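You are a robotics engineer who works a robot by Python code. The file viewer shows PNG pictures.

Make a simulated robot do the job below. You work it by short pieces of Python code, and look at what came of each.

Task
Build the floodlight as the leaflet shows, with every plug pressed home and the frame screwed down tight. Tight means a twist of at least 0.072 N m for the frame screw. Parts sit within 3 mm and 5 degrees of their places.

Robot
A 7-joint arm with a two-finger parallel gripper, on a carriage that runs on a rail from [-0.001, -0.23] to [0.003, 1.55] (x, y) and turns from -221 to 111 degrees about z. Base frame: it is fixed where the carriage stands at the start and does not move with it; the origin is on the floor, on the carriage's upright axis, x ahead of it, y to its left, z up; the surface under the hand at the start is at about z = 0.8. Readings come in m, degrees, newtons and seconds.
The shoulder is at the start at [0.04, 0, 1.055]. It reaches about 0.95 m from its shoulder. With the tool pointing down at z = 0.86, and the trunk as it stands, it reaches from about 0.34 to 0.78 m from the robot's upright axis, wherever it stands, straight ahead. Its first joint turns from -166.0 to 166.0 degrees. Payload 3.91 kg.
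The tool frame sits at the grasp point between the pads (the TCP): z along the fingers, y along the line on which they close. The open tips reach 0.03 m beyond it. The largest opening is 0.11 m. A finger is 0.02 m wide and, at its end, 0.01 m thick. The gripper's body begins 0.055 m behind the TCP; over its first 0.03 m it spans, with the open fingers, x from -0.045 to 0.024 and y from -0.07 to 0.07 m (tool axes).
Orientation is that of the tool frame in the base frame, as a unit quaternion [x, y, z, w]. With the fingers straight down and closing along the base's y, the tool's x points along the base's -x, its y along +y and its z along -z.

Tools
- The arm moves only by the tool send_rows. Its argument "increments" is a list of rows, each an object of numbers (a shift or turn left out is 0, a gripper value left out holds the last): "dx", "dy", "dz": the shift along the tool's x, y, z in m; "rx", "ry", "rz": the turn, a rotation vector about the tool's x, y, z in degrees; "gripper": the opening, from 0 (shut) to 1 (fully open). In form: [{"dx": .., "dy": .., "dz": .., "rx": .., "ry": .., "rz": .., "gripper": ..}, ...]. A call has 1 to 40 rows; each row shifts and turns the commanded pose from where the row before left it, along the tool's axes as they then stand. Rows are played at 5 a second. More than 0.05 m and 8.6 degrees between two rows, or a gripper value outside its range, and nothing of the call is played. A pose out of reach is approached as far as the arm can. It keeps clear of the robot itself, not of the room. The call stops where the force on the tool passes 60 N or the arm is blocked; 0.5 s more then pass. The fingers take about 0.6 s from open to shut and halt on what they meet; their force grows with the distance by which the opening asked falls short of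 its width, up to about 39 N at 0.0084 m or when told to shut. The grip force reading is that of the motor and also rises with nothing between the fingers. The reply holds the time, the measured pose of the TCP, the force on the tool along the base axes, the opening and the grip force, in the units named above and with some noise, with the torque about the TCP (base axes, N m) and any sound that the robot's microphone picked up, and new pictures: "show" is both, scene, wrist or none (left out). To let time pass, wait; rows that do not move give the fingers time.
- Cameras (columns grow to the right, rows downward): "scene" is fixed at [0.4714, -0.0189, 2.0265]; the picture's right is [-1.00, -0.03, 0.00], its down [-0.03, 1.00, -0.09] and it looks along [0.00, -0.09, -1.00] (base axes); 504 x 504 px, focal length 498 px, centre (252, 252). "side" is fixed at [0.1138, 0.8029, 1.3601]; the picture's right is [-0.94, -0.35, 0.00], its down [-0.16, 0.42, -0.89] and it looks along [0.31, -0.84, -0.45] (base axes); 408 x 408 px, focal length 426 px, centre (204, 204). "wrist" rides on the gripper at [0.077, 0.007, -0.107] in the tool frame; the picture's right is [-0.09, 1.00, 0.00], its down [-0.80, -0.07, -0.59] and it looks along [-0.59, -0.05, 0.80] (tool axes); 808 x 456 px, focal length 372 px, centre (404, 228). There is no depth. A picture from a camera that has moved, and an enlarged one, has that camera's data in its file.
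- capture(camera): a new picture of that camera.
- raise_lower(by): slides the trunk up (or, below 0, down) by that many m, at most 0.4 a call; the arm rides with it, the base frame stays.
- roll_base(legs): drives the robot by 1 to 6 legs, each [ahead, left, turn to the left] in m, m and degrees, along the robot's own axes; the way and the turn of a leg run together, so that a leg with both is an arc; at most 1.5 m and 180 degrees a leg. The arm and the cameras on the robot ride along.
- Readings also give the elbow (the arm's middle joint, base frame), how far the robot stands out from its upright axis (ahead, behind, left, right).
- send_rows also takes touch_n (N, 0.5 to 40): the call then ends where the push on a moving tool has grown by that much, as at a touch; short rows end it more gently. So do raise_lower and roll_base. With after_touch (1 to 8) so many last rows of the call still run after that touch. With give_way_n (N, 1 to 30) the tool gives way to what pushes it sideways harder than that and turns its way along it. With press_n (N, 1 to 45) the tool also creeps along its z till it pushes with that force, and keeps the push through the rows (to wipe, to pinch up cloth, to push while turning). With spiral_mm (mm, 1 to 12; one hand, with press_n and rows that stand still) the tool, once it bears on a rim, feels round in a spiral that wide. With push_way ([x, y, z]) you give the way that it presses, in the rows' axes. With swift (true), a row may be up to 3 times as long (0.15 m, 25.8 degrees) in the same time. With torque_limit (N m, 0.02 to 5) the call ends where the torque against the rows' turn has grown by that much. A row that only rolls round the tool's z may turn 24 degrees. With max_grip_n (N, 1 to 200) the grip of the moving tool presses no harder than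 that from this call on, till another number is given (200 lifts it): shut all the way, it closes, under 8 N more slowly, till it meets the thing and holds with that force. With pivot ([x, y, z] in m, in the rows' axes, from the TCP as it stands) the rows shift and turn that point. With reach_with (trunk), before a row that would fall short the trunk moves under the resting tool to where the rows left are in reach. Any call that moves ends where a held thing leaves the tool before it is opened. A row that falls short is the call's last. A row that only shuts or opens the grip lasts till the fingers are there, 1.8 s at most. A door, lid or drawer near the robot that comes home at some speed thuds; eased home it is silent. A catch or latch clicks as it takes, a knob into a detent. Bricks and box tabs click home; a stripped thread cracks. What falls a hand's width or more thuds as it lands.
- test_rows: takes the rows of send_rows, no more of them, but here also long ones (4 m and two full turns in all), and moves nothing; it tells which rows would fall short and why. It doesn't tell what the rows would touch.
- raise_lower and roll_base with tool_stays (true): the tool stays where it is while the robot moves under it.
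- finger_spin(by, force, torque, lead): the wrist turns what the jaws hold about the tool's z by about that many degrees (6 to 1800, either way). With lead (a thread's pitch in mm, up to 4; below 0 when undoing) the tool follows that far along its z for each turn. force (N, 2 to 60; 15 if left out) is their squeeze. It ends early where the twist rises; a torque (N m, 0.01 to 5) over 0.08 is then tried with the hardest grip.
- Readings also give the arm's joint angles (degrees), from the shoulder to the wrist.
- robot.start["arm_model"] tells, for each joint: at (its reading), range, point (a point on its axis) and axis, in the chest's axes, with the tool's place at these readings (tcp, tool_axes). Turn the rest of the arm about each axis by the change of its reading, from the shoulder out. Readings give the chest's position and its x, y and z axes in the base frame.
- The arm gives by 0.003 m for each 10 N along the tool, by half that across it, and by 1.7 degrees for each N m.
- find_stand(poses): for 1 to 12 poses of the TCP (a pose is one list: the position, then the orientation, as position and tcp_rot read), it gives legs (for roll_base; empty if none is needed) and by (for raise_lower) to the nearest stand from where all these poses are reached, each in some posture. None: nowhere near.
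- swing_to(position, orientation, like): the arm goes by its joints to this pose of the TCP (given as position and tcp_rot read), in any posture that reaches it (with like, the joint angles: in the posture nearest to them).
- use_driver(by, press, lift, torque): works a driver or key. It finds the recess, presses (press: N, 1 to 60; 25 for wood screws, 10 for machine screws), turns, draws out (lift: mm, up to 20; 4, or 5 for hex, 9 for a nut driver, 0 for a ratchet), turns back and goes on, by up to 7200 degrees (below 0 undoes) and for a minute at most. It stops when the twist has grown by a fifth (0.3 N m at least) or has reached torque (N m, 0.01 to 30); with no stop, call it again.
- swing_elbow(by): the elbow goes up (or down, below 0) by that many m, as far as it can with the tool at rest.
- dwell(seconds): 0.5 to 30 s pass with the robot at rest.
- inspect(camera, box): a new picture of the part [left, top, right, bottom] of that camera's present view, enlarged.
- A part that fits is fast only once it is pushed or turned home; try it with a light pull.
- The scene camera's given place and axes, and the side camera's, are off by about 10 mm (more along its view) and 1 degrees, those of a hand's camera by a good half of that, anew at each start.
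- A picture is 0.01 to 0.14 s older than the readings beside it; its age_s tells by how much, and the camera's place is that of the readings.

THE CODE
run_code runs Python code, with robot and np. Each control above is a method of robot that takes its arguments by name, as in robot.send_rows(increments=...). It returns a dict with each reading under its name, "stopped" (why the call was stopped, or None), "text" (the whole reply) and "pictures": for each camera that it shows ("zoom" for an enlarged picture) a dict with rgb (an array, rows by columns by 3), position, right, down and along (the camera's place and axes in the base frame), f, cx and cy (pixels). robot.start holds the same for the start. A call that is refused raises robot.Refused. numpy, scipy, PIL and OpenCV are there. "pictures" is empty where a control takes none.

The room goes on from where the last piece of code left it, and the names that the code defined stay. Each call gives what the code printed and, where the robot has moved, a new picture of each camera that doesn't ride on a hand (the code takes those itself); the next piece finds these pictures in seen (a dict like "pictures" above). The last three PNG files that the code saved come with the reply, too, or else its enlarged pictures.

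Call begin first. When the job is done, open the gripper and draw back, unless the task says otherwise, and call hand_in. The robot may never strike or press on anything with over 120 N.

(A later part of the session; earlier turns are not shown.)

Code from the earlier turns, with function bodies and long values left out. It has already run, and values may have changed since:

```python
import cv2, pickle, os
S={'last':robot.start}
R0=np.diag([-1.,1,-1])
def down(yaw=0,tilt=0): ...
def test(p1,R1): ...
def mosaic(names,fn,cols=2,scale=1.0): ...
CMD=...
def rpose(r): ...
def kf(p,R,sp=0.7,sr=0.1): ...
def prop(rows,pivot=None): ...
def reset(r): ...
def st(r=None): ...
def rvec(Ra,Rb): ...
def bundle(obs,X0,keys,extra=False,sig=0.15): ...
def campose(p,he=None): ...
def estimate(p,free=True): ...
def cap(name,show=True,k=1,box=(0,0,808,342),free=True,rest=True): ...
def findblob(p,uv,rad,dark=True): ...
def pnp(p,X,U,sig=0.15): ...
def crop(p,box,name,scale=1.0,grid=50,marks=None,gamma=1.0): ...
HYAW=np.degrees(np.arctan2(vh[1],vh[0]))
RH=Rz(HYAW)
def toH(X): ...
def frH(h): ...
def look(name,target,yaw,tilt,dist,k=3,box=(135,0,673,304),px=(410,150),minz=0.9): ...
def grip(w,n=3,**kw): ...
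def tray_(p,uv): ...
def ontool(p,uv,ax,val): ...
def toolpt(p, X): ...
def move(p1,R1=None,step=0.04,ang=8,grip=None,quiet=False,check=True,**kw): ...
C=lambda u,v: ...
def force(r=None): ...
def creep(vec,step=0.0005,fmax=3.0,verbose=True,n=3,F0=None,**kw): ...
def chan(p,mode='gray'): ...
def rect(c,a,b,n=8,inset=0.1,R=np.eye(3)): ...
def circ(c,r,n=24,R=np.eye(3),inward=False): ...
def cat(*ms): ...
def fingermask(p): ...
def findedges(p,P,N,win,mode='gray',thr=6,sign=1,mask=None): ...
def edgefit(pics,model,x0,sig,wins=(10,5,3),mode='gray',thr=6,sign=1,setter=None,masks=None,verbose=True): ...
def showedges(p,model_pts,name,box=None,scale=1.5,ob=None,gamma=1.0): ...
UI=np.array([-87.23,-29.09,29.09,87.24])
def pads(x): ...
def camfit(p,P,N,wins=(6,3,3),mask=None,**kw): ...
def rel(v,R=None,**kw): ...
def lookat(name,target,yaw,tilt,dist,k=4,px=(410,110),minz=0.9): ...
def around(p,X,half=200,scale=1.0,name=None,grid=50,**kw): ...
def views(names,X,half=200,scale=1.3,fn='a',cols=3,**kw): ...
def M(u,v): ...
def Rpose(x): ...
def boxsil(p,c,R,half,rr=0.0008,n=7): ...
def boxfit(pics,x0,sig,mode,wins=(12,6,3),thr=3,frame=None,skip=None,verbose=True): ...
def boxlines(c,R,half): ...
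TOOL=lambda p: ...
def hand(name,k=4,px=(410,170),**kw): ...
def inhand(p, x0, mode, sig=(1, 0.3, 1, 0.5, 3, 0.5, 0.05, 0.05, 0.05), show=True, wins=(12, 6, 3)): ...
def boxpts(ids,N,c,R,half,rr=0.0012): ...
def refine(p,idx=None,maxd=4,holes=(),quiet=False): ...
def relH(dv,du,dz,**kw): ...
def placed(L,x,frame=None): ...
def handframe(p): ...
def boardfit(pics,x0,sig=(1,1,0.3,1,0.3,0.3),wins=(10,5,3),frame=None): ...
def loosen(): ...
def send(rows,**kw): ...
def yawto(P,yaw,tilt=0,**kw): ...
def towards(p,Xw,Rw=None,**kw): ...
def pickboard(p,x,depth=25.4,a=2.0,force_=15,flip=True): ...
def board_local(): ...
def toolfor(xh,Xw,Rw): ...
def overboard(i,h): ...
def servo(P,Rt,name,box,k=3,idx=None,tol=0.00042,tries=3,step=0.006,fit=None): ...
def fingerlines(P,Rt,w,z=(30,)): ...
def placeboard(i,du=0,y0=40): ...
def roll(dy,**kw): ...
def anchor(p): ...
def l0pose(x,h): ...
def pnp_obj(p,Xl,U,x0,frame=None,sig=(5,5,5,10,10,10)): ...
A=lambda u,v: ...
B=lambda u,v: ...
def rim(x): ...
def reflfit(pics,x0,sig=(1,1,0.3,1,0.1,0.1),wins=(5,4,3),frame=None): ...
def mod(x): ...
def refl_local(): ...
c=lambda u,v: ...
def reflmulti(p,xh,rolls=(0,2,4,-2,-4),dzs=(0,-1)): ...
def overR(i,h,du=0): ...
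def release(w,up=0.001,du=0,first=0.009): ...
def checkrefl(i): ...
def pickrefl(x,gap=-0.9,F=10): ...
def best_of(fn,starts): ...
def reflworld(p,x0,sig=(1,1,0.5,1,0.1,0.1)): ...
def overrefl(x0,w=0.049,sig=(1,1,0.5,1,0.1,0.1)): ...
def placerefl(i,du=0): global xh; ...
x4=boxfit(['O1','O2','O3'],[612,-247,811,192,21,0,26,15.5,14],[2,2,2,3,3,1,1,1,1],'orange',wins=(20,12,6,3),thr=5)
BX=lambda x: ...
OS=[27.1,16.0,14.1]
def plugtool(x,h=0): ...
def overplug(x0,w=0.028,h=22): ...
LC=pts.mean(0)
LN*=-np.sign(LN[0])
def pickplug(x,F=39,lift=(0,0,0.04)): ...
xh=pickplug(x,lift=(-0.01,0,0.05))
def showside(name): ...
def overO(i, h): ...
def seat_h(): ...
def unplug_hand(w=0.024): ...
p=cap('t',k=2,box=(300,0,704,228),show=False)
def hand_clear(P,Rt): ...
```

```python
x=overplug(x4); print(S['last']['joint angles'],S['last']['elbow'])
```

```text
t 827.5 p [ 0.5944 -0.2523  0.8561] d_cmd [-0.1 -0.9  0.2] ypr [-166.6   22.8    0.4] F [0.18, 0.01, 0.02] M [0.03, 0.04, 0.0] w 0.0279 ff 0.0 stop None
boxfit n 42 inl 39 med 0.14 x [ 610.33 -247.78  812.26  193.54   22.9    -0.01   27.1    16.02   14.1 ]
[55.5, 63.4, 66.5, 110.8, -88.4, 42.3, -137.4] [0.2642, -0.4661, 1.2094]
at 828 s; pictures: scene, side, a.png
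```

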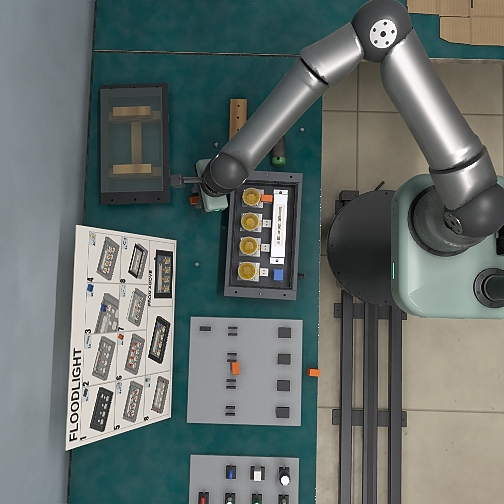

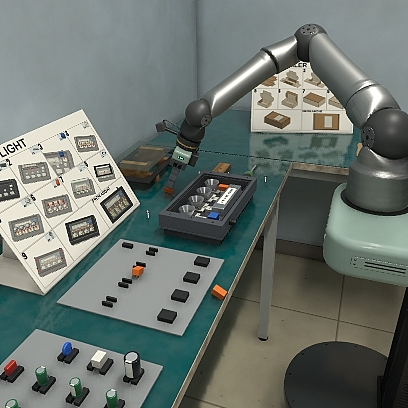

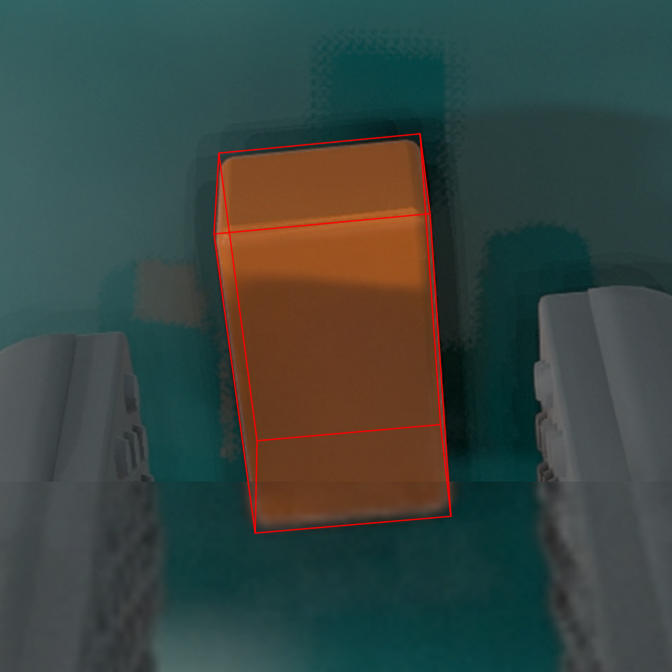

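```python
xh=pickplug(x,lift=(0,0,0.06))
os.rename('a.png','b.png')
move([0.55,-0.2,1.0],down(180,0),step=0.025,quiet=True); S['yaw']=180
yawto([0.5,-0.1,1.03],90,quiet=True)
showside('Os')
```

```text
cmd [ 602.5 -249.8  837. ] read [ 604.1 -249.6  836.8] F [ 0.   0.2 -0.2] M [0.01, 0.0, 0.0] w 0.0279 
t 836.9 p [ 0.6041 -0.2496  0.8368] d_cmd [ 1.6  0.2 -0.2] ypr [-166.8   23.    -0.1] F [0.05, 0.22, -0.17] M [-0.02, 0.02, 0.0] w 0.0211 ff 0.1 stop None
t 838.7 p [ 0.6041 -0.2496  0.8368] d_cmd [ 1.6  0.2 -0.2] ypr [-166.8   23.    -0.1] F [0.07, 0.05, 0.08] M [-0.04, -0.01, -0.03] w 0.0146 ff 39.1 stop None
t 839.8 p [ 0.6019 -0.2487  0.8497] d_cmd [-0.5  1.   0.6] ypr [-166.8   23.    -0.1] F [0.3, -0.4, -0.1] M [0.04, 0.03, 0.01] w 0.0146 ff 39.4 stop None
t 841.4 p [ 0.603  -0.25    0.9101] d_cmd [ 0.5 -0.3  0.9] ypr [-166.8   23.    -0.1] F [0.5, -0.7, -0.1] M [-0.04, -0.01, -0.01] w 0.0146 ff 38.8 stop None
boxfit n 16 inl 16 med 0.09 x [  2.04  -0.02 -26.16   0.11   0.09  -0.06  27.09  16.01  14.09]
2555.8 0.6565385441845741
at 851 s; pictures: scene, side, b.png, a.png
```

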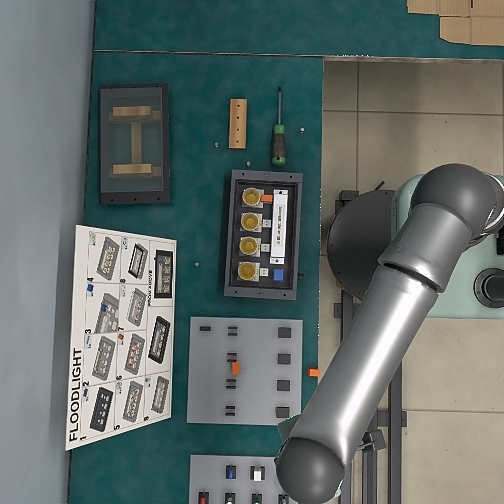

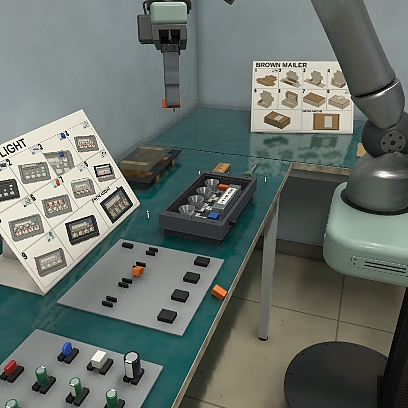

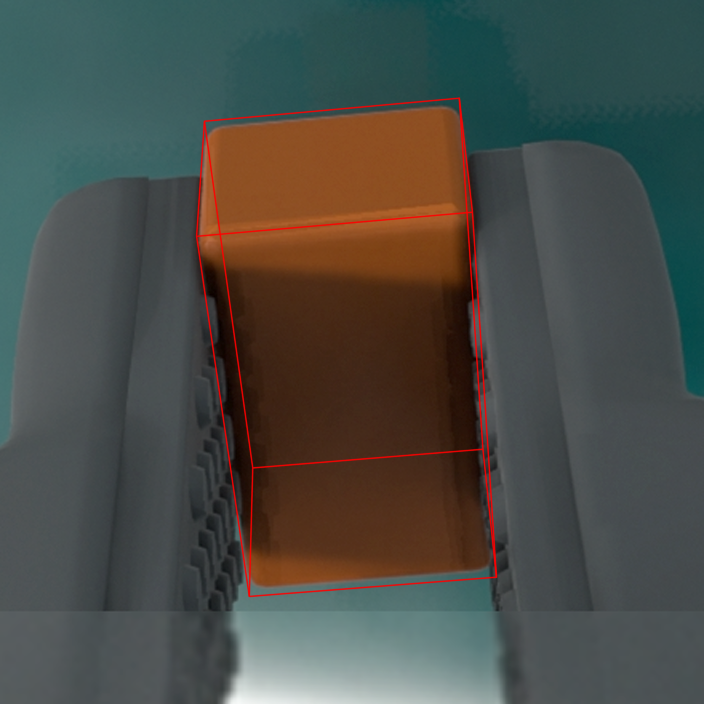

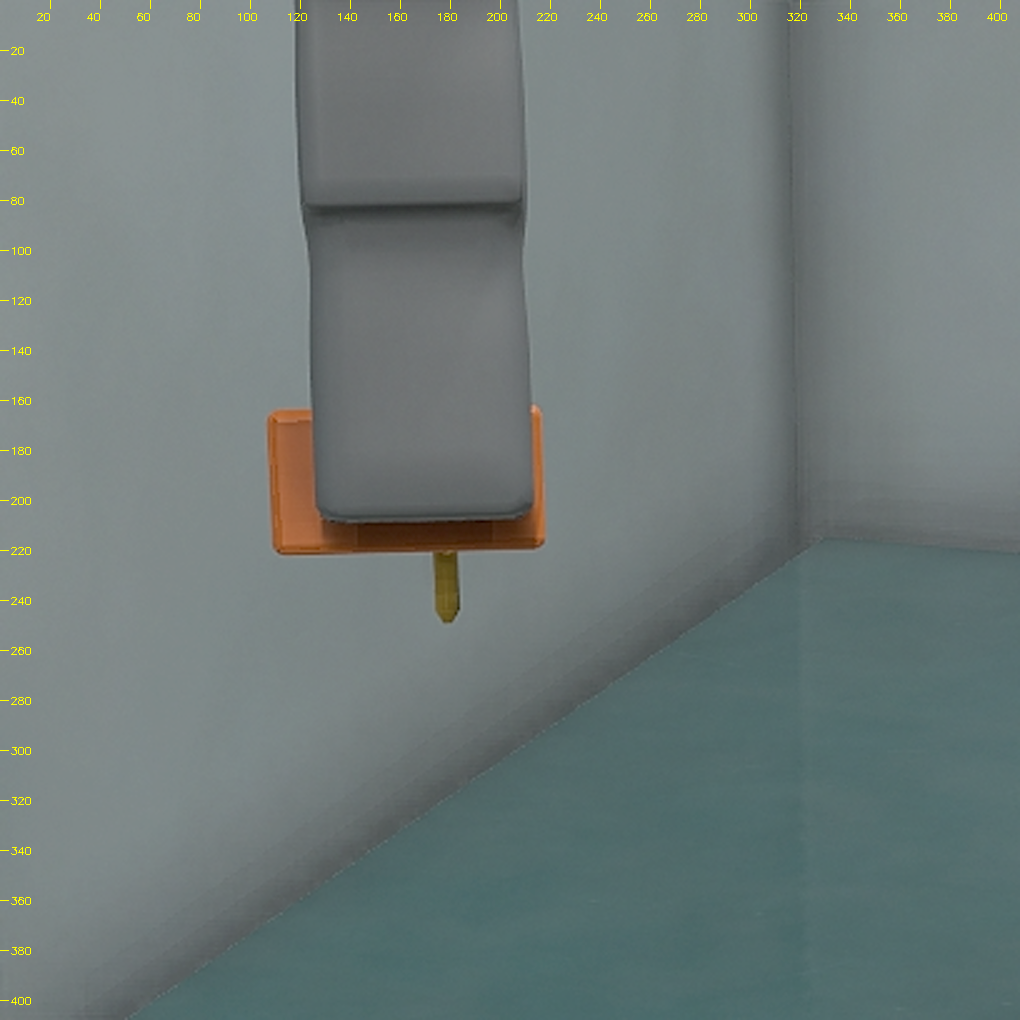

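```python
def placeplug(i,idx0,idx1,box0=(330,90,800,242),box1=(330,110,800,262),fit=None):
    P,Rt=overO(i,80); yawto(P,HYAW,step=0.03,quiet=True)
    P,Rt=overO(i,32); move(P,Rt,step=0.012,quiet=True)
    p=cap('Op0',k=3,box=box0,show=False); refine(p,idx0); S['off']=p['est'][0]-CMD['p']
    P,Rt=overO(i,10.5); p=servo(P,Rt,'Op1',box1,idx=idx1,tol=0.00045,tries=4,fit=fit)
    hit,out=creep([0,0,-0.012],0.001,7.0,F0=np.zeros(3)); print('height over seat',seat_h())
    if seat_h()>6.2 or np.linalg.norm(out[-1][1][:2])>3.5: raise Exception('not entering')
    hit,out=creep([0,0,-0.012],0.001,20.0,F0=np.zeros(3)); print('height over seat',seat_h())
    p=hand('Op2',k=4,px=(410,195),free=False)
    mosaic([crop('Og1',(1400,550,1900,1000),None,1.3),crop('Op2',(1400,550,1900,1000),None,1.3)],'a.png')
xh[0]=1.9
move([0.45,0.05,1.08],down(15,0),quiet=True); S['yaw']=15
placeplug(1,range(2,8),range(4,8))
```

```text
pnp n 6 shift [ 0.47  0.1  -0.11] [ 0.02 -0.01 -0.08] px 0.05
   at H [  2.29 -29.44 900.11] cmd [  1.72 -29.29 900.23] rot err [ 0.05 -0.07 -0.15]
pnp n 4 shift [ 0.27 -0.65  0.14] [ 0.03 -0.01 -0.05] px 0.07
   err H [ 0.23 -0.56 -0.05] off [ 0.57 -0.7  -0.04] rot [ 0.03 -0.04 -0.17]
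pnp n 4 shift [-0.13 -0.45 -0.38] [ 0.    0.   -0.06] px 0.06
   err H [-0.59  0.29 -0.26] off [-0.01 -0.39 -0.3 ] rot [ 0.02 -0.04 -0.17]
pnp n 4 shift [-0.05 -0.44 -0.09] [ 0.02  0.   -0.06] px 0.09
   err H [0.44 0.27 0.24] off [ 0.44 -0.14 -0.06] rot [ 0.05 -0.1  -0.15]
pnp n 4 shift [ 0.02  0.19 -0.09] [ 0.02 -0.   -0.05] px 0.09
   err H [-0.11  0.17 -0.27] off [ 0.33  0.04 -0.32] rot [ 0.05 -0.05 -0.17]
  cmd [ 438.6 -191.9  875.8] read [ 439.6 -190.9  875.9] F [-0.5  0.   0.9] M [0.0, -0.01, 0.03] w 0.0148 
  cmd [ 438.6 -191.9  874.8] read [ 439.6 -190.9  875.5] F [-0.2  0.   2. ] M [-0.01, -0.03, 0.01] w 0.0148 
  cmd [ 438.6 -191.9  873.8] read [ 440.3 -192.1  875.3] F [-0.  -0.3  3.7] M [0.01, -0.01, 0.02] w 0.0148 
  cmd [ 438.6 -191.9  872.8] read [ 440.3 -192.   875. ] F [-0.5 -0.3  4.8] M [-0.03, -0.01, 0.02] w 0.0148 
  cmd [ 438.6 -191.9  871.8] read [ 440.5 -192.   872.4] F [-0.1 -0.   6.4] M [-0.03, 0.04, 0.03] w 0.0148 
  cmd [ 438.6 -191.9  870.8] read [ 440.5 -192.   872. ] F [-0.8 -0.3  7.2] M [-0.01, 0.0, 0.01] w 0.0148 
height over seat 3.7935497848037585
  cmd [ 438.6 -191.9  869.8] read [ 440.5 -192.   871.9] F [-0.9 -0.1  8.2] M [0.0, 0.04, 0.0] w 0.0148 
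  cmd [ 438.6 -191.9  868.8] read [ 438.9 -191.2  872.7] F [-0.9  1.1  9.3] M [0.07, 0.02, 0.01] w 0.0148 
  cmd [ 438.6 -191.9  867.8] read [ 438.9 -191.1  872.4] F [-0.9  0.2 10.3] M [0.01, 0.04, -0.03] w 0.0148 
   heard snap
  cmd [ 438.6 -191.9  866.8] read [ 439.2 -190.9  870.1] F [-0.9 -0.2  8.1] M [-0.02, 0.07, 0.02] w 0.0148 ['heard: snap']
  cmd [ 438.6 -191.9  865.8] read [ 438.7 -191.3  868.9] F [-1.  -0.5  9. ] M [0.02, 0.06, 0.06] w 0.0148 
  cmd [ 438.6 -191.9  864.8] read [ 438.7 -191.3  868.9] F [-1.3  0.  11.6] M [-0.02, 0.07, 0.02] w 0.0148 
  cmd [ 438.6 -191.9  863.8] read [ 438.7 -191.3  868.9] F [-2.2 -0.8 14.2] M [-0.03, 0.06, 0.03] w 0.0148 
  cmd [ 438.6 -191.9  862.8] read [ 438.7 -191.3  868.8] F [-1.7 -0.7 17.3] M [0.0, 0.11, 0.01] w 0.0148 
  cmd [ 438.6 -191.9  861.8] read [ 438.7 -191.3  868.8] F [-2.1 -0.8 19.8] M [-0.02, 0.1, 0.01] w 0.0148 
  cmd [ 438.6 -191.9  860.8] read [ 438.7 -191.2  868.8] F [-2.5 -1.3 22.8] M [-0.06, 0.11, 0.02] w 0.0148 
height over seat 0.5935497848038267
at 880 s; pictures: scene, side, a.png
```

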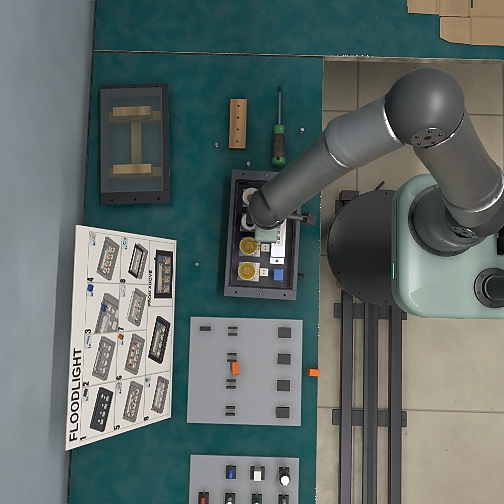

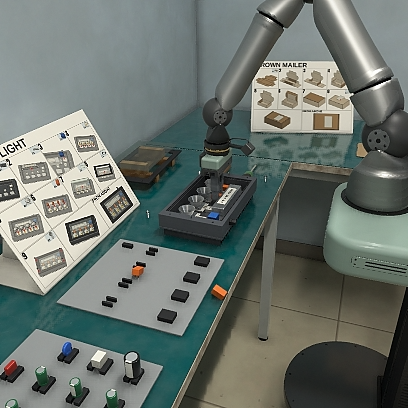

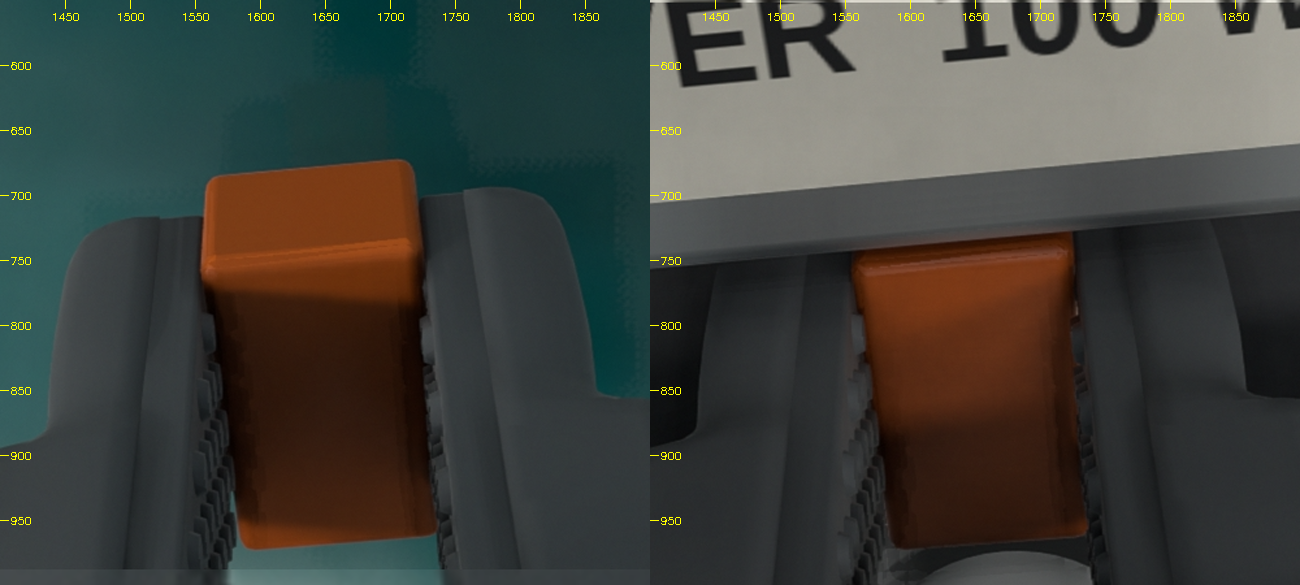

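```python
unplug_hand()
p=cap('t',k=2,box=(250,0,654,228),show=False); refine(p,range(4,8)); anchor(p)
grip(0.11)
t1=np.array([0.512,0.153,0.816]); t2=np.array([0.318,0.148,0.811])
move([0.48,0.05,0.98],down(0,0),quiet=True)
lookat('O1',t1,0,-15,0.25,px=(410,110))
lookat('O2',t1,0,25,0.26,px=(410,170))
lookat('O3',t1,-90,15,0.25,px=(410,170))
lookat('Q1',t2,-90,10,0.25,px=(410,170))
lookat('Q2',t2,0,-15,0.25,px=(410,110))
lookat('Q3',t2,90,10,0.25,px=(410,170)); S['yaw']=90
views(['O1','O2','O3','Q1','Q2','Q3'],[t1,t1,t1,t2,t2,t2],half=160,scale=1.6);
```

```text
pull -3.21 height over seat 0.6935497848037357
t 889.6 p [ 0.4391 -0.1929  0.8694] d_cmd [ 0.5 -1.3  0.6] ypr [-2.2 -0.1  0.1] F [-0.03, -0.07, -0.04] M [0.04, 0.01, 0.0] w 0.0236 ff 0.0 stop None
  cmd [ 439.1 -192.4  889.7] read [ 439.1 -192.3  888.6] F [ 0.  -0.2 -0. ] M [0.03, 0.02, 0.0] w 0.0236 
pnp n 4 shift [-0.65  0.18 -0.39] [ 0.    0.03 -0.03] px 0.04
   at H [  1.64 -29.4  954.85] cmd [  2.24 -29.48 955.19] rot err [ 0.02  0.01 -0.05]
at 918 s; pictures: scene, side, a.png
```

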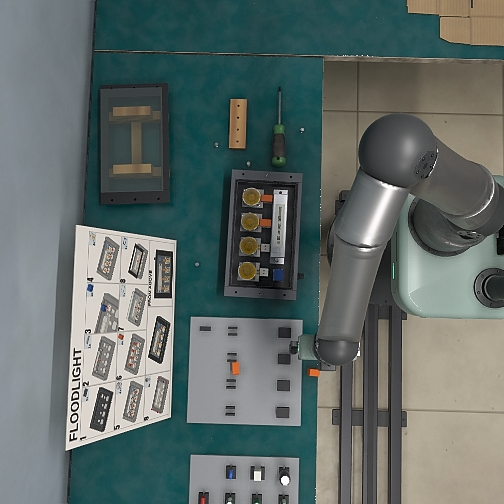

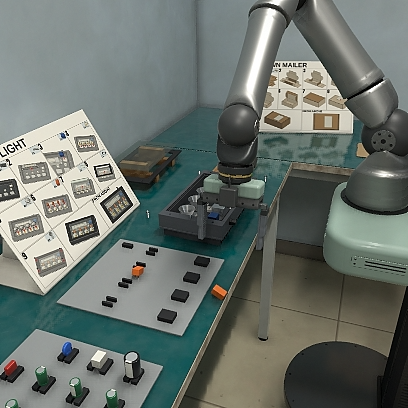

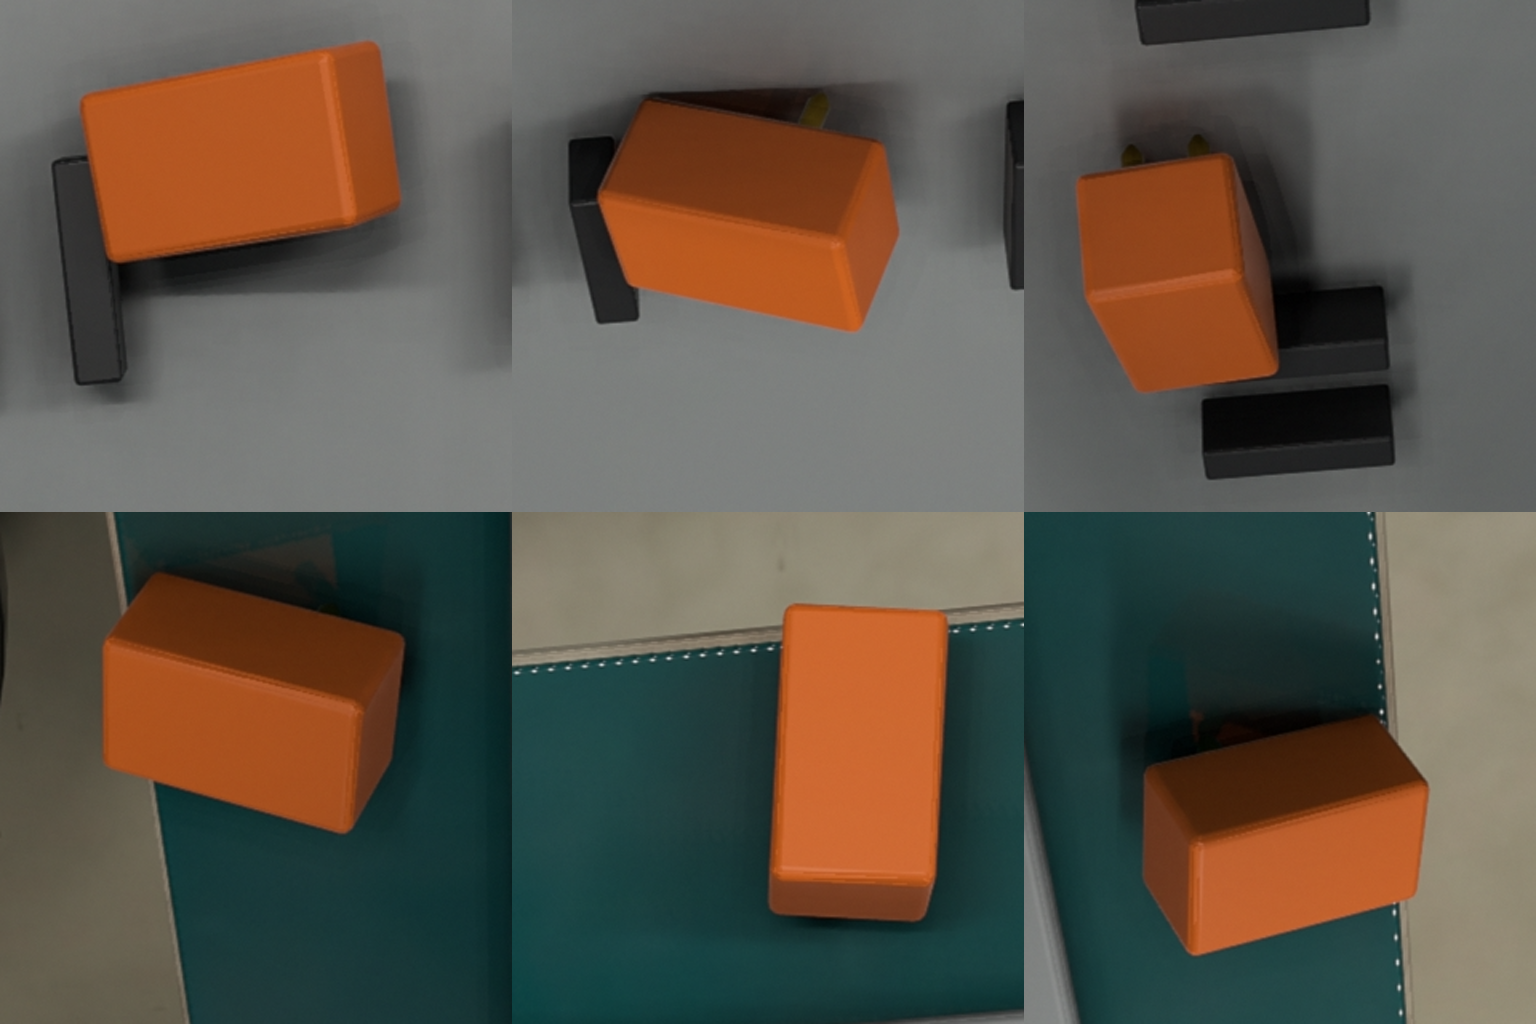

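```python
sg=[2,2,2,3,1,1,.1,.1,.1]
x1=boxfit(['O1','O2','O3'],[509,152,815,-85,22.9,0]+OS,sg,'orange',wins=(30,20,12,6,3),thr=5)
x2=boxfit(['Q1','Q2','Q3'],[317,148,811,173,22.9,0]+OS,sg,'orange',wins=(30,20,12,6,3),thr=5)
views(['O1','O2','O3','Q1','Q2','Q3'],[t1,t1,t1,t2,t2,t2],half=160,scale=1.6,marks=BX(x1)+BX(x2)+fingerlines(*plugtool(x1),26)+fingerlines(*plugtool(x2),28));
print(np.round(np.array(fingerlines(*plugtool(x1),26))*1000,1))
print(hand_clear(*plugtool(x1))[:8]); print(S['txt'].split('\n')[7:10]); test(*plugtool(x2,60)); test(*plugtool(x2))
```

```text
boxfit n 101 inl 87 med 0.3 x [502.03 151.85 818.04 -85.61  22.71  -0.35  26.98  15.78  13.95]
boxfit n 58 inl 43 med 0.4 x [318.35 155.73 812.34 176.62  17.64  18.08  27.07  16.    14.99]
[[[515.4 147.1 811.2]
  [514.  165.5 818.9]
  [524.5 166.3 818.8]
  [525.9 147.9 811.1]
  [515.4 147.1 811.2]]

 [[489.5 145.  811.3]
  [488.1 163.4 819.1]
  [477.6 162.6 819.1]
  [479.  144.2 811.4]
  [489.5 145.  811.3]]]
[[452.  77. 876.   5. 240. 211.]
 [453.  65. 904.   7. 229. 225.]
 [564.  86. 876. 116. 253. 115.]
 [565.  74. 904. 118. 241. 128.]
 [447. 140. 903.  -2. 303. 229.]
 [448. 129. 931.  -1. 292. 242.]
 [559. 149. 902. 109. 316. 132.]
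 [560. 138. 930. 111. 305. 146.]]
['joint angles: [13.0, 36.2, 67.6, 129.4, -48.1, 36.6, -2.6]', 'elbow: [0.2757, -0.2193, 1.3501]', "joints allow a turn about the tool's z of: [280.0, -190.0]"]
every row is in reach
every row is in reach
at 918 s; pictures: scene, side, a.png
```

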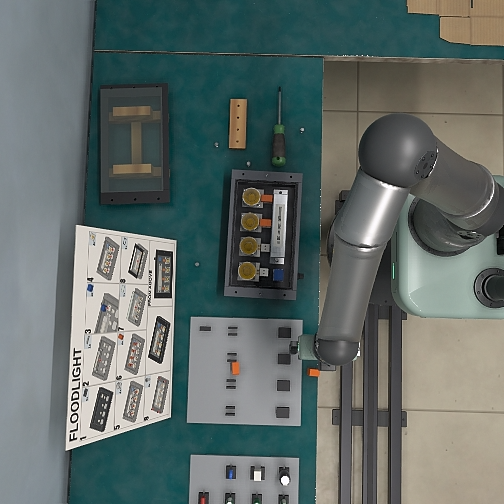

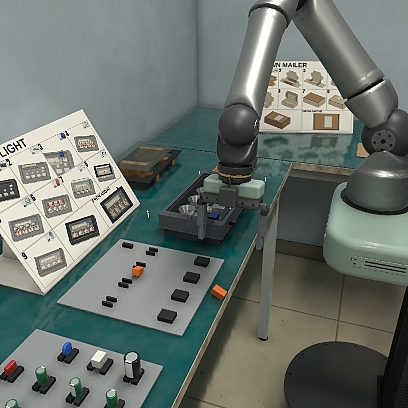

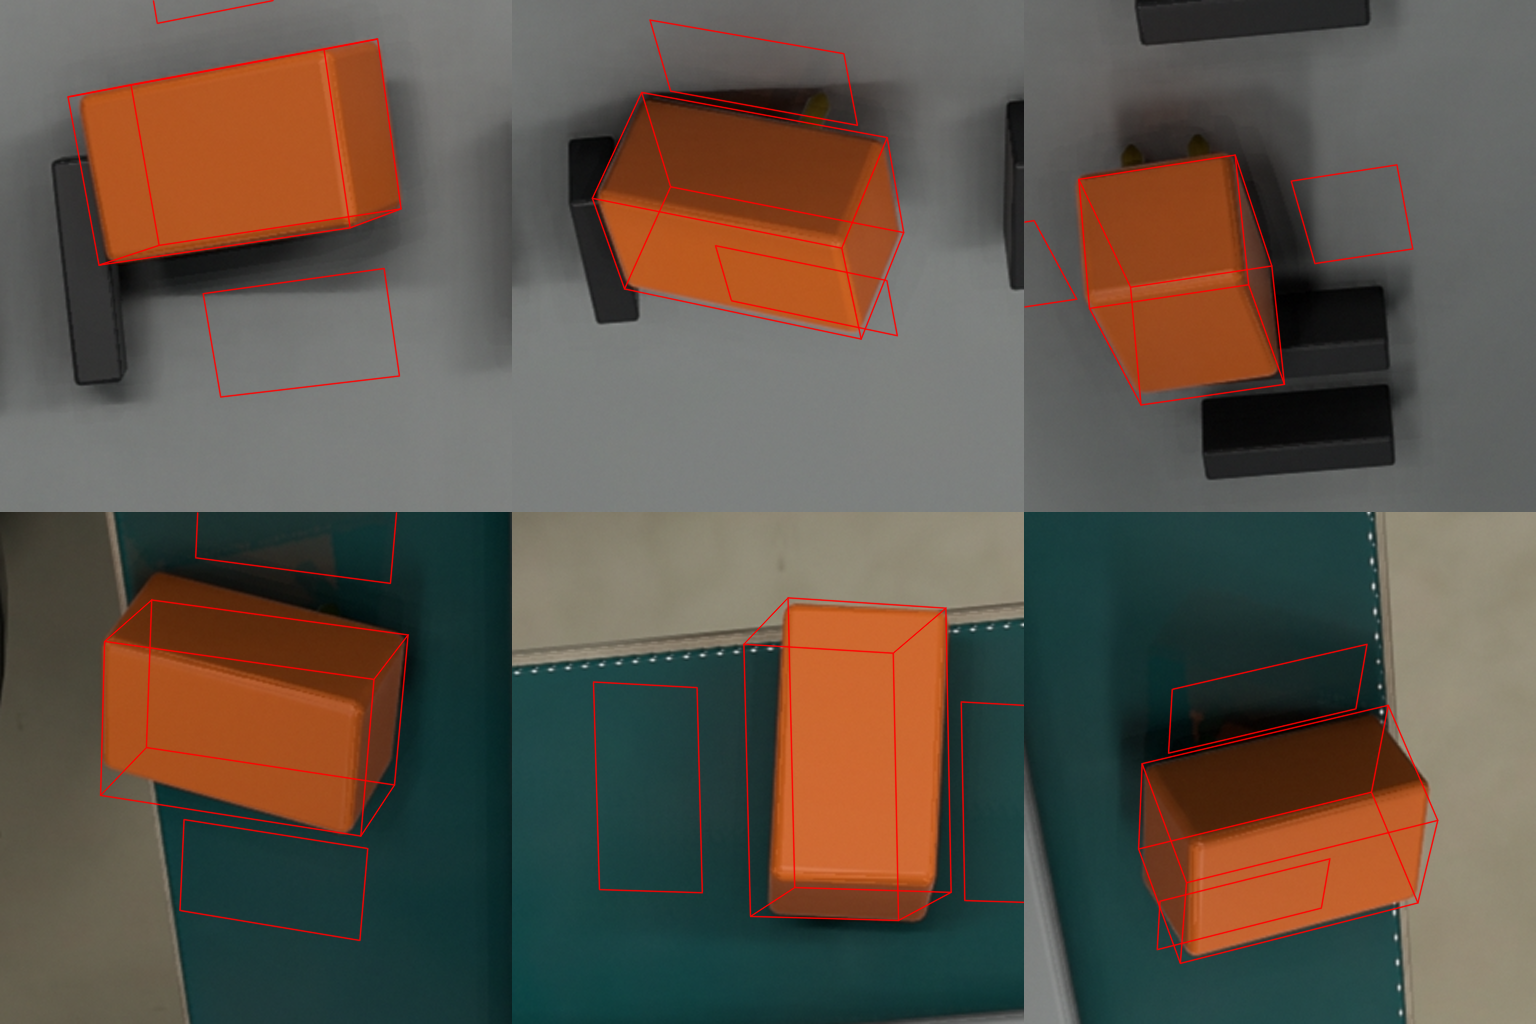

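```python
x2=boxfit(['Q1','Q2','Q3'],[318,157.5,811.5,174,22.9,0]+OS,[2,2,1,3,0.5,0.3,.1,.1,.1],'orange',wins=(20,12,6,3),thr=5)
assert abs(x2[5])<2
x=overplug(x2); print(S['last']['joint angles'],S['last']['elbow'])
```

```text
boxfit n 126 inl 105 med 0.37 x [318.47 156.79 810.97 172.1   22.82   0.62  27.1   16.03  14.06]
t 923.2 p [0.3017 0.1592 0.8557] d_cmd [-0.1  0.1 -0.3] ypr [172.1  22.7   0. ] F [0.21, 0.09, -0.15] M [-0.02, -0.03, 0.01] w 0.0279 ff 0.1 stop None
boxfit n 41 inl 39 med 0.16 x [317.85 156.69 810.91 171.81  22.91  -0.01  27.09  16.23  14.09]
[-16.7, 50.1, 57.8, 124.0, -85.7, 61.4, -41.1] [0.3186, -0.0805, 1.2846]
at 924 s; pictures: scene, side, a.png
```

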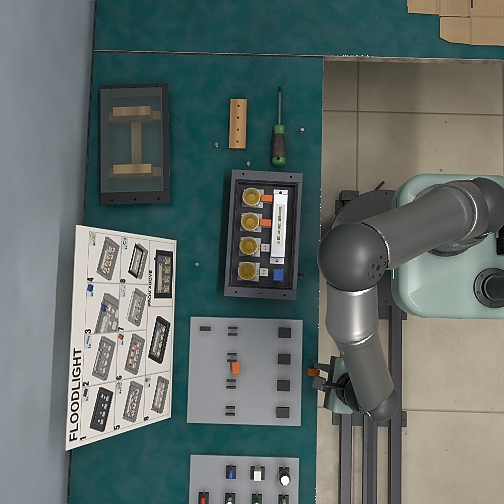

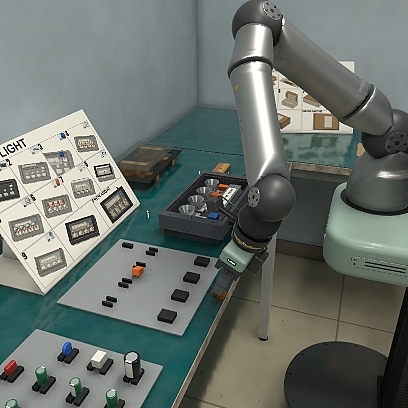

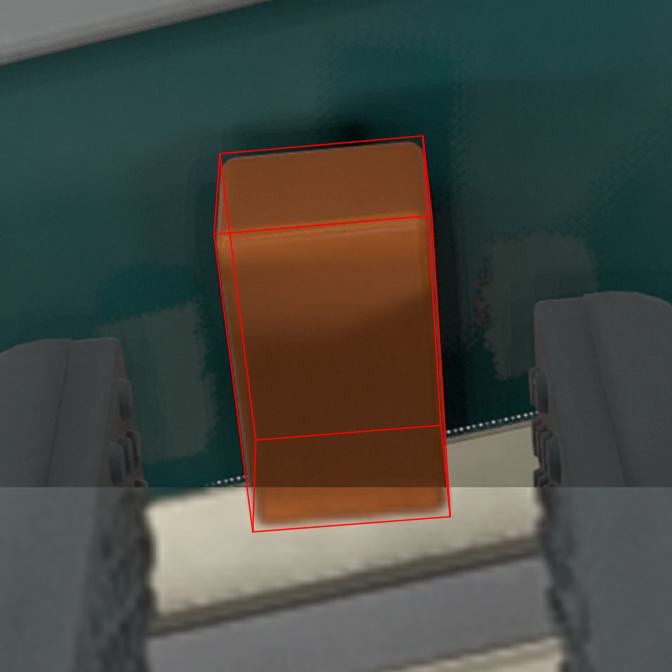

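```python
x[6:]=OS
xh=pickplug(x,lift=(0.04,0,0.03))
os.rename('a.png','b.png')
move([0.42,0.13,0.98],down(160,0),step=0.025,quiet=True); S['yaw']=160
yawto([0.45,0.08,1.03],80,quiet=True)
showside('Os')
```

```text
cmd [309.9 158.  835.9] read [311.5 158.1 836.8] F [-0.   0.2  0. ] M [0.0, -0.01, 0.01] w 0.0279 
t 932.4 p [0.3115 0.1581 0.8368] d_cmd [1.6 0.1 0.9] ypr [172.2  22.7  -0.1] F [0.16, 0.39, -0.09] M [0.02, 0.0, -0.01] w 0.0211 ff 0.0 stop None
t 934.2 p [0.3115 0.1581 0.8368] d_cmd [1.6 0.1 0.9] ypr [172.2  22.7  -0.1] F [0.16, 0.12, -0.08] M [-0.04, -0.01, 0.0] w 0.0146 ff 38.9 stop None
t 935.3 p [0.3096 0.1566 0.847 ] d_cmd [-0.3 -1.3 -0.8] ypr [172.2  22.7  -0.1] F [-0.5, -0.2, -0.2] M [0.0, 0.02, -0.02] w 0.0146 ff 39.2 stop None
t 936.7 p [0.3492 0.1569 0.8774] d_cmd [-0.7 -0.9 -0.4] ypr [172.2  22.7  -0.1] F [-0.3, -0.1, 0.0] M [-0.02, 0.0, 0.01] w 0.0146 ff 38.7 stop None
boxfit n 14 inl 14 med 0.05 x [  1.88  -0.   -25.07  -0.03  -0.04   0.02  27.1   16.    14.1 ]
2555.8 0.6565385441845741
at 945 s; pictures: scene, side, b.png, a.png
```

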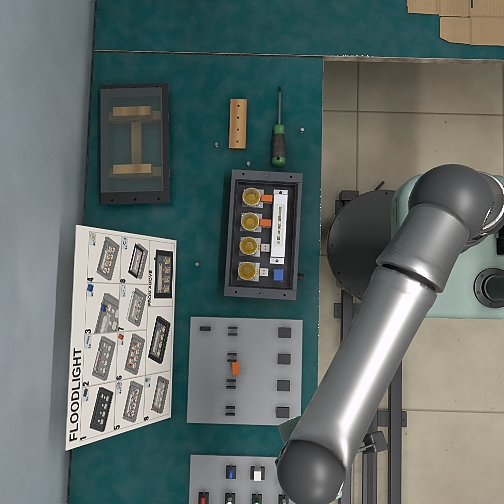

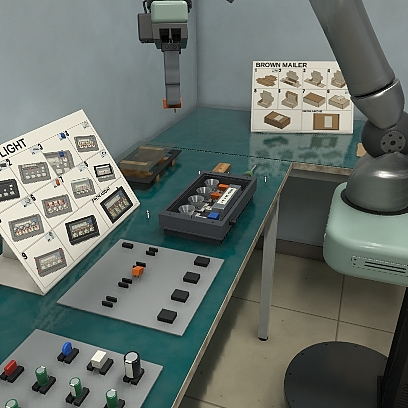

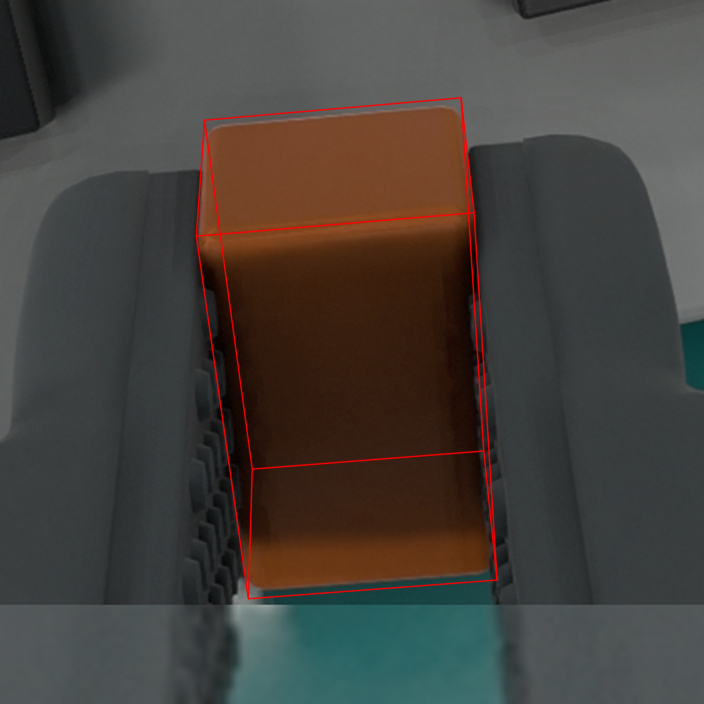

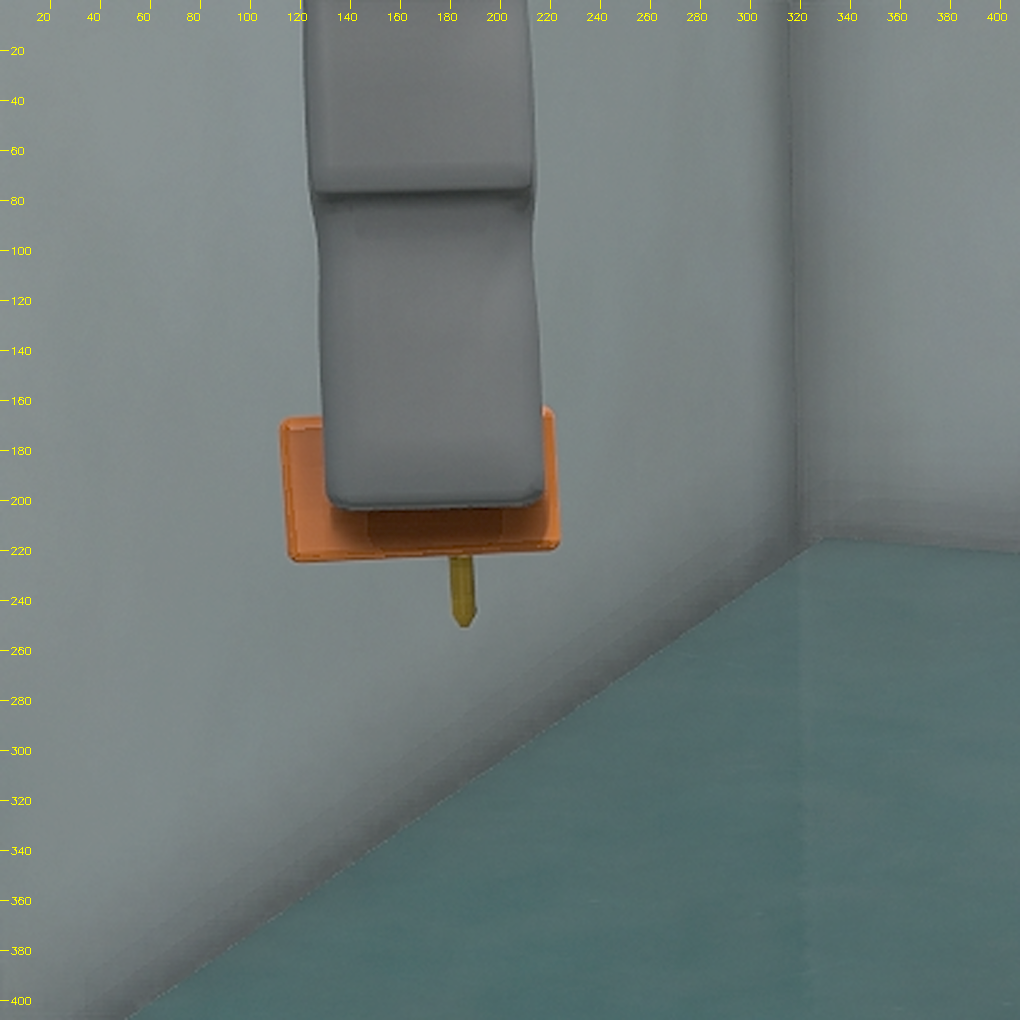

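```python
st()
def plughand(x0,name='Og1',sig=(0.3,0.3,0.3,0.5,0.3,0.5,.05,.05,.05),fn='a'):
    p=hand(name,k=4,px=(410,190))
    x=boxfit([p],np.r_[x0[:6],OS],sig,'orange',wins=(16,8,4,3),thr=5,frame=handframe)
    o,Rf=handframe(p); c=o+Rf@x[:3]/1000
    views([p],c,half=220,scale=1.6,marks=boxlines(c,Rf@Rpose(x),x[6:]/2000),gamma=0.8,fn=fn); return x
xh=plughand([1.5,0,-27.6,0,1.5,0])
```

```text
t 945.4 p [0.3739 0.2149 1.2296] d_cmd [0.9 1.5 0.5] ypr [23.8  0.1 13.5] F [-0.01, -0.18, 0.07] M [-0.01, -0.01, -0.03] w 0.0146 ff 39.3 stop None
boxfit n 18 inl 18 med 0.18 x [  1.66  -0.   -27.72   0.01   1.56   0.01  27.07  16.    14.09]
at 946 s; pictures: scene, side, a.png
```

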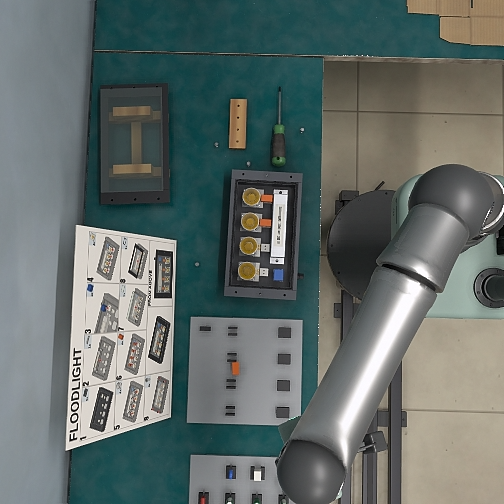

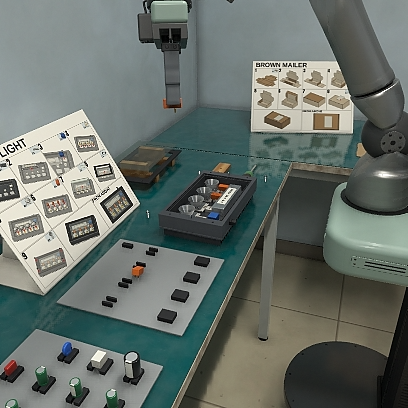

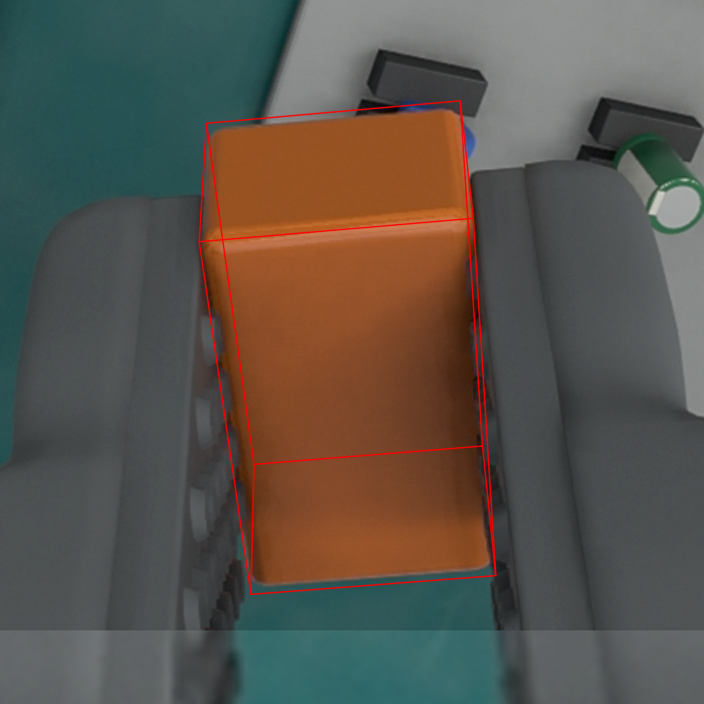

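```python
def overO(i,h):
    return toolfor(xh,frH([3.55,UI[i],835.0+7.05+h]),RH)
def seat_h():
    p,R=rpose(S['last']); return (p+R@R0.T@xh[:3]/1000)[2]*1000-7.05-835.0
def placeplug(i,idx0,idx1,box0=(330,90,800,242),box1=(330,110,800,262),fit=None,fit0=None):
    global xh
    P,Rt=overO(i,80); yawto(P,HYAW,step=0.03,quiet=True)
    P,Rt=overO(i,32); move(P,Rt,step=0.012,quiet=True)
    x2=plughand(xh,fn='b')
    if np.abs(x2[:5]-xh[:5]).max()>0.45: raise Exception('moved in the hand')
    p=cap('Op0',k=3,box=box0,show=False); refine(p,idx0); S['off']=p['est'][0]-CMD['p']
    if fit0: fit0(p)
    P,Rt=overO(i,10.5); p=servo(P,Rt,'Op1',box1,idx=idx1,tol=0.00045,tries=4,fit=fit)
    hit,out=creep([0,0,-0.012],0.001,7.0,F0=np.zeros(3)); print('height over seat',seat_h())
    if seat_h()>6.2 or np.linalg.norm(out[-1][1][:2])>3.5: raise Exception('not entering')
    hit,out=creep([0,0,-0.012],0.001,20.0,F0=np.zeros(3)); print('height over seat',seat_h())
    p=hand('Op2',k=4,px=(410,195),free=False)
    mosaic([crop('Og1',(1400,550,1900,1000),None,1.3),crop('Op2',(1400,550,1900,1000),None,1.3)],'a.png')
xh[0]=1.6
move([0.45,0.05,1.08],down(15,0),quiet=True); S['yaw']=15
placeplug(2,range(4,8),range(6,8),box0=(330,90,599,242),box1=(330,110,599,262))
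```

```text
boxfit n 18 inl 18 med 0.14 x [  1.68  -0.02 -27.74   0.01   1.58   0.    26.97  16.    14.09]
pnp n 4 shift [-0.06 -0.02  0.08] [ 0.02  0.   -0.03] px 0.05
   at H [  0.61  28.91 901.7 ] cmd [  1.05  29.05 901.69] rot err [ 0.16  0.14 -0.15]
pnp n 2 shift [-0.23 -0.22 -0.3 ] [-0.01  0.01  0.  ] px 0.07
   err H [ 0.17 -0.15 -0.17] off [-0.28 -0.26 -0.25] rot [-0.12 -0.05 -0.08]
  cmd [ 441.1 -133.8  878.3] read [ 440.7 -133.8  878.1] F [-0.6  0.1  0.8] M [0.0, 0.01, 0.03] w 0.0146 
  cmd [ 441.1 -133.8  877.3] read [ 441.1 -134.1  877. ] F [-0.1 -0.   1.5] M [0.03, 0.0, 0.01] w 0.0146 
  cmd [ 441.1 -133.8  876.3] read [ 440.9 -133.8  877. ] F [-0.4 -0.4  3.4] M [0.0, 0.01, 0.02] w 0.0146 
  cmd [ 441.1 -133.8  875.3] read [ 440.9 -133.7  876.7] F [-0.6 -0.7  5. ] M [-0.02, 0.05, 0.02] w 0.0146 
  cmd [ 441.1 -133.8  874.3] read [ 440.9 -133.7  876.6] F [-0.6 -0.7  5.5] M [-0.05, -0.02, 0.02] w 0.0146 
  cmd [ 441.1 -133.8  873.3] read [ 440.4 -133.5  875.5] F [-2.4 -0.4  6.6] M [-0.01, 0.09, 0.04] w 0.0146 
height over seat 5.777511376199072
  cmd [ 441.1 -133.8  872.3] read [ 440.4 -133.4  875. ] F [-2.5 -0.5  7.6] M [-0.04, 0.12, 0.01] w 0.0146 
  cmd [ 441.1 -133.8  871.3] read [ 440.7 -133.1  874.3] F [-0.8 -0.6  9.8] M [-0.02, 0.03, 0.02] w 0.0146 
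  cmd [ 441.1 -133.8  870.3] read [ 440.7 -133.   874. ] F [-1.  -0.6 10.5] M [0.0, 0.0, 0.0] w 0.0146 
   heard snap
  cmd [ 441.1 -133.8  869.3] read [ 441.9 -134.5  870.9] F [-2.4  0.6  7.8] M [0.04, 0.12, -0.03] w 0.0146 ['heard: snap']
  cmd [ 441.1 -133.8  868.3] read [ 442.  -134.4  870.4] F [-2.3 -0.4  7.9] M [0.03, 0.09, 0.02] w 0.0146 
  cmd [ 441.1 -133.8  867.3] read [ 440.9 -133.2  869.7] F [-2.6 -1.  12.3] M [-0.03, 0.12, 0.02] w 0.0146 
  cmd [ 441.1 -133.8  866.3] read [ 440.9 -133.3  869.6] F [-2.7  1.1 15.1] M [0.02, 0.17, -0.02] w 0.0146 
  cmd [ 441.1 -133.8  865.3] read [ 440.9 -133.2  869.6] F [-3.  -1.  17.9] M [0.0, 0.19, 0.02] w 0.0146 
  cmd [ 441.1 -133.8  864.3] read [ 440.9 -133.3  869.6] F [-3.5  0.8 20.6] M [0.05, 0.22, 0.01] w 0.0146 
height over seat -0.12271785381233258
at 968 s; pictures: scene, side, b.png, a.png
```

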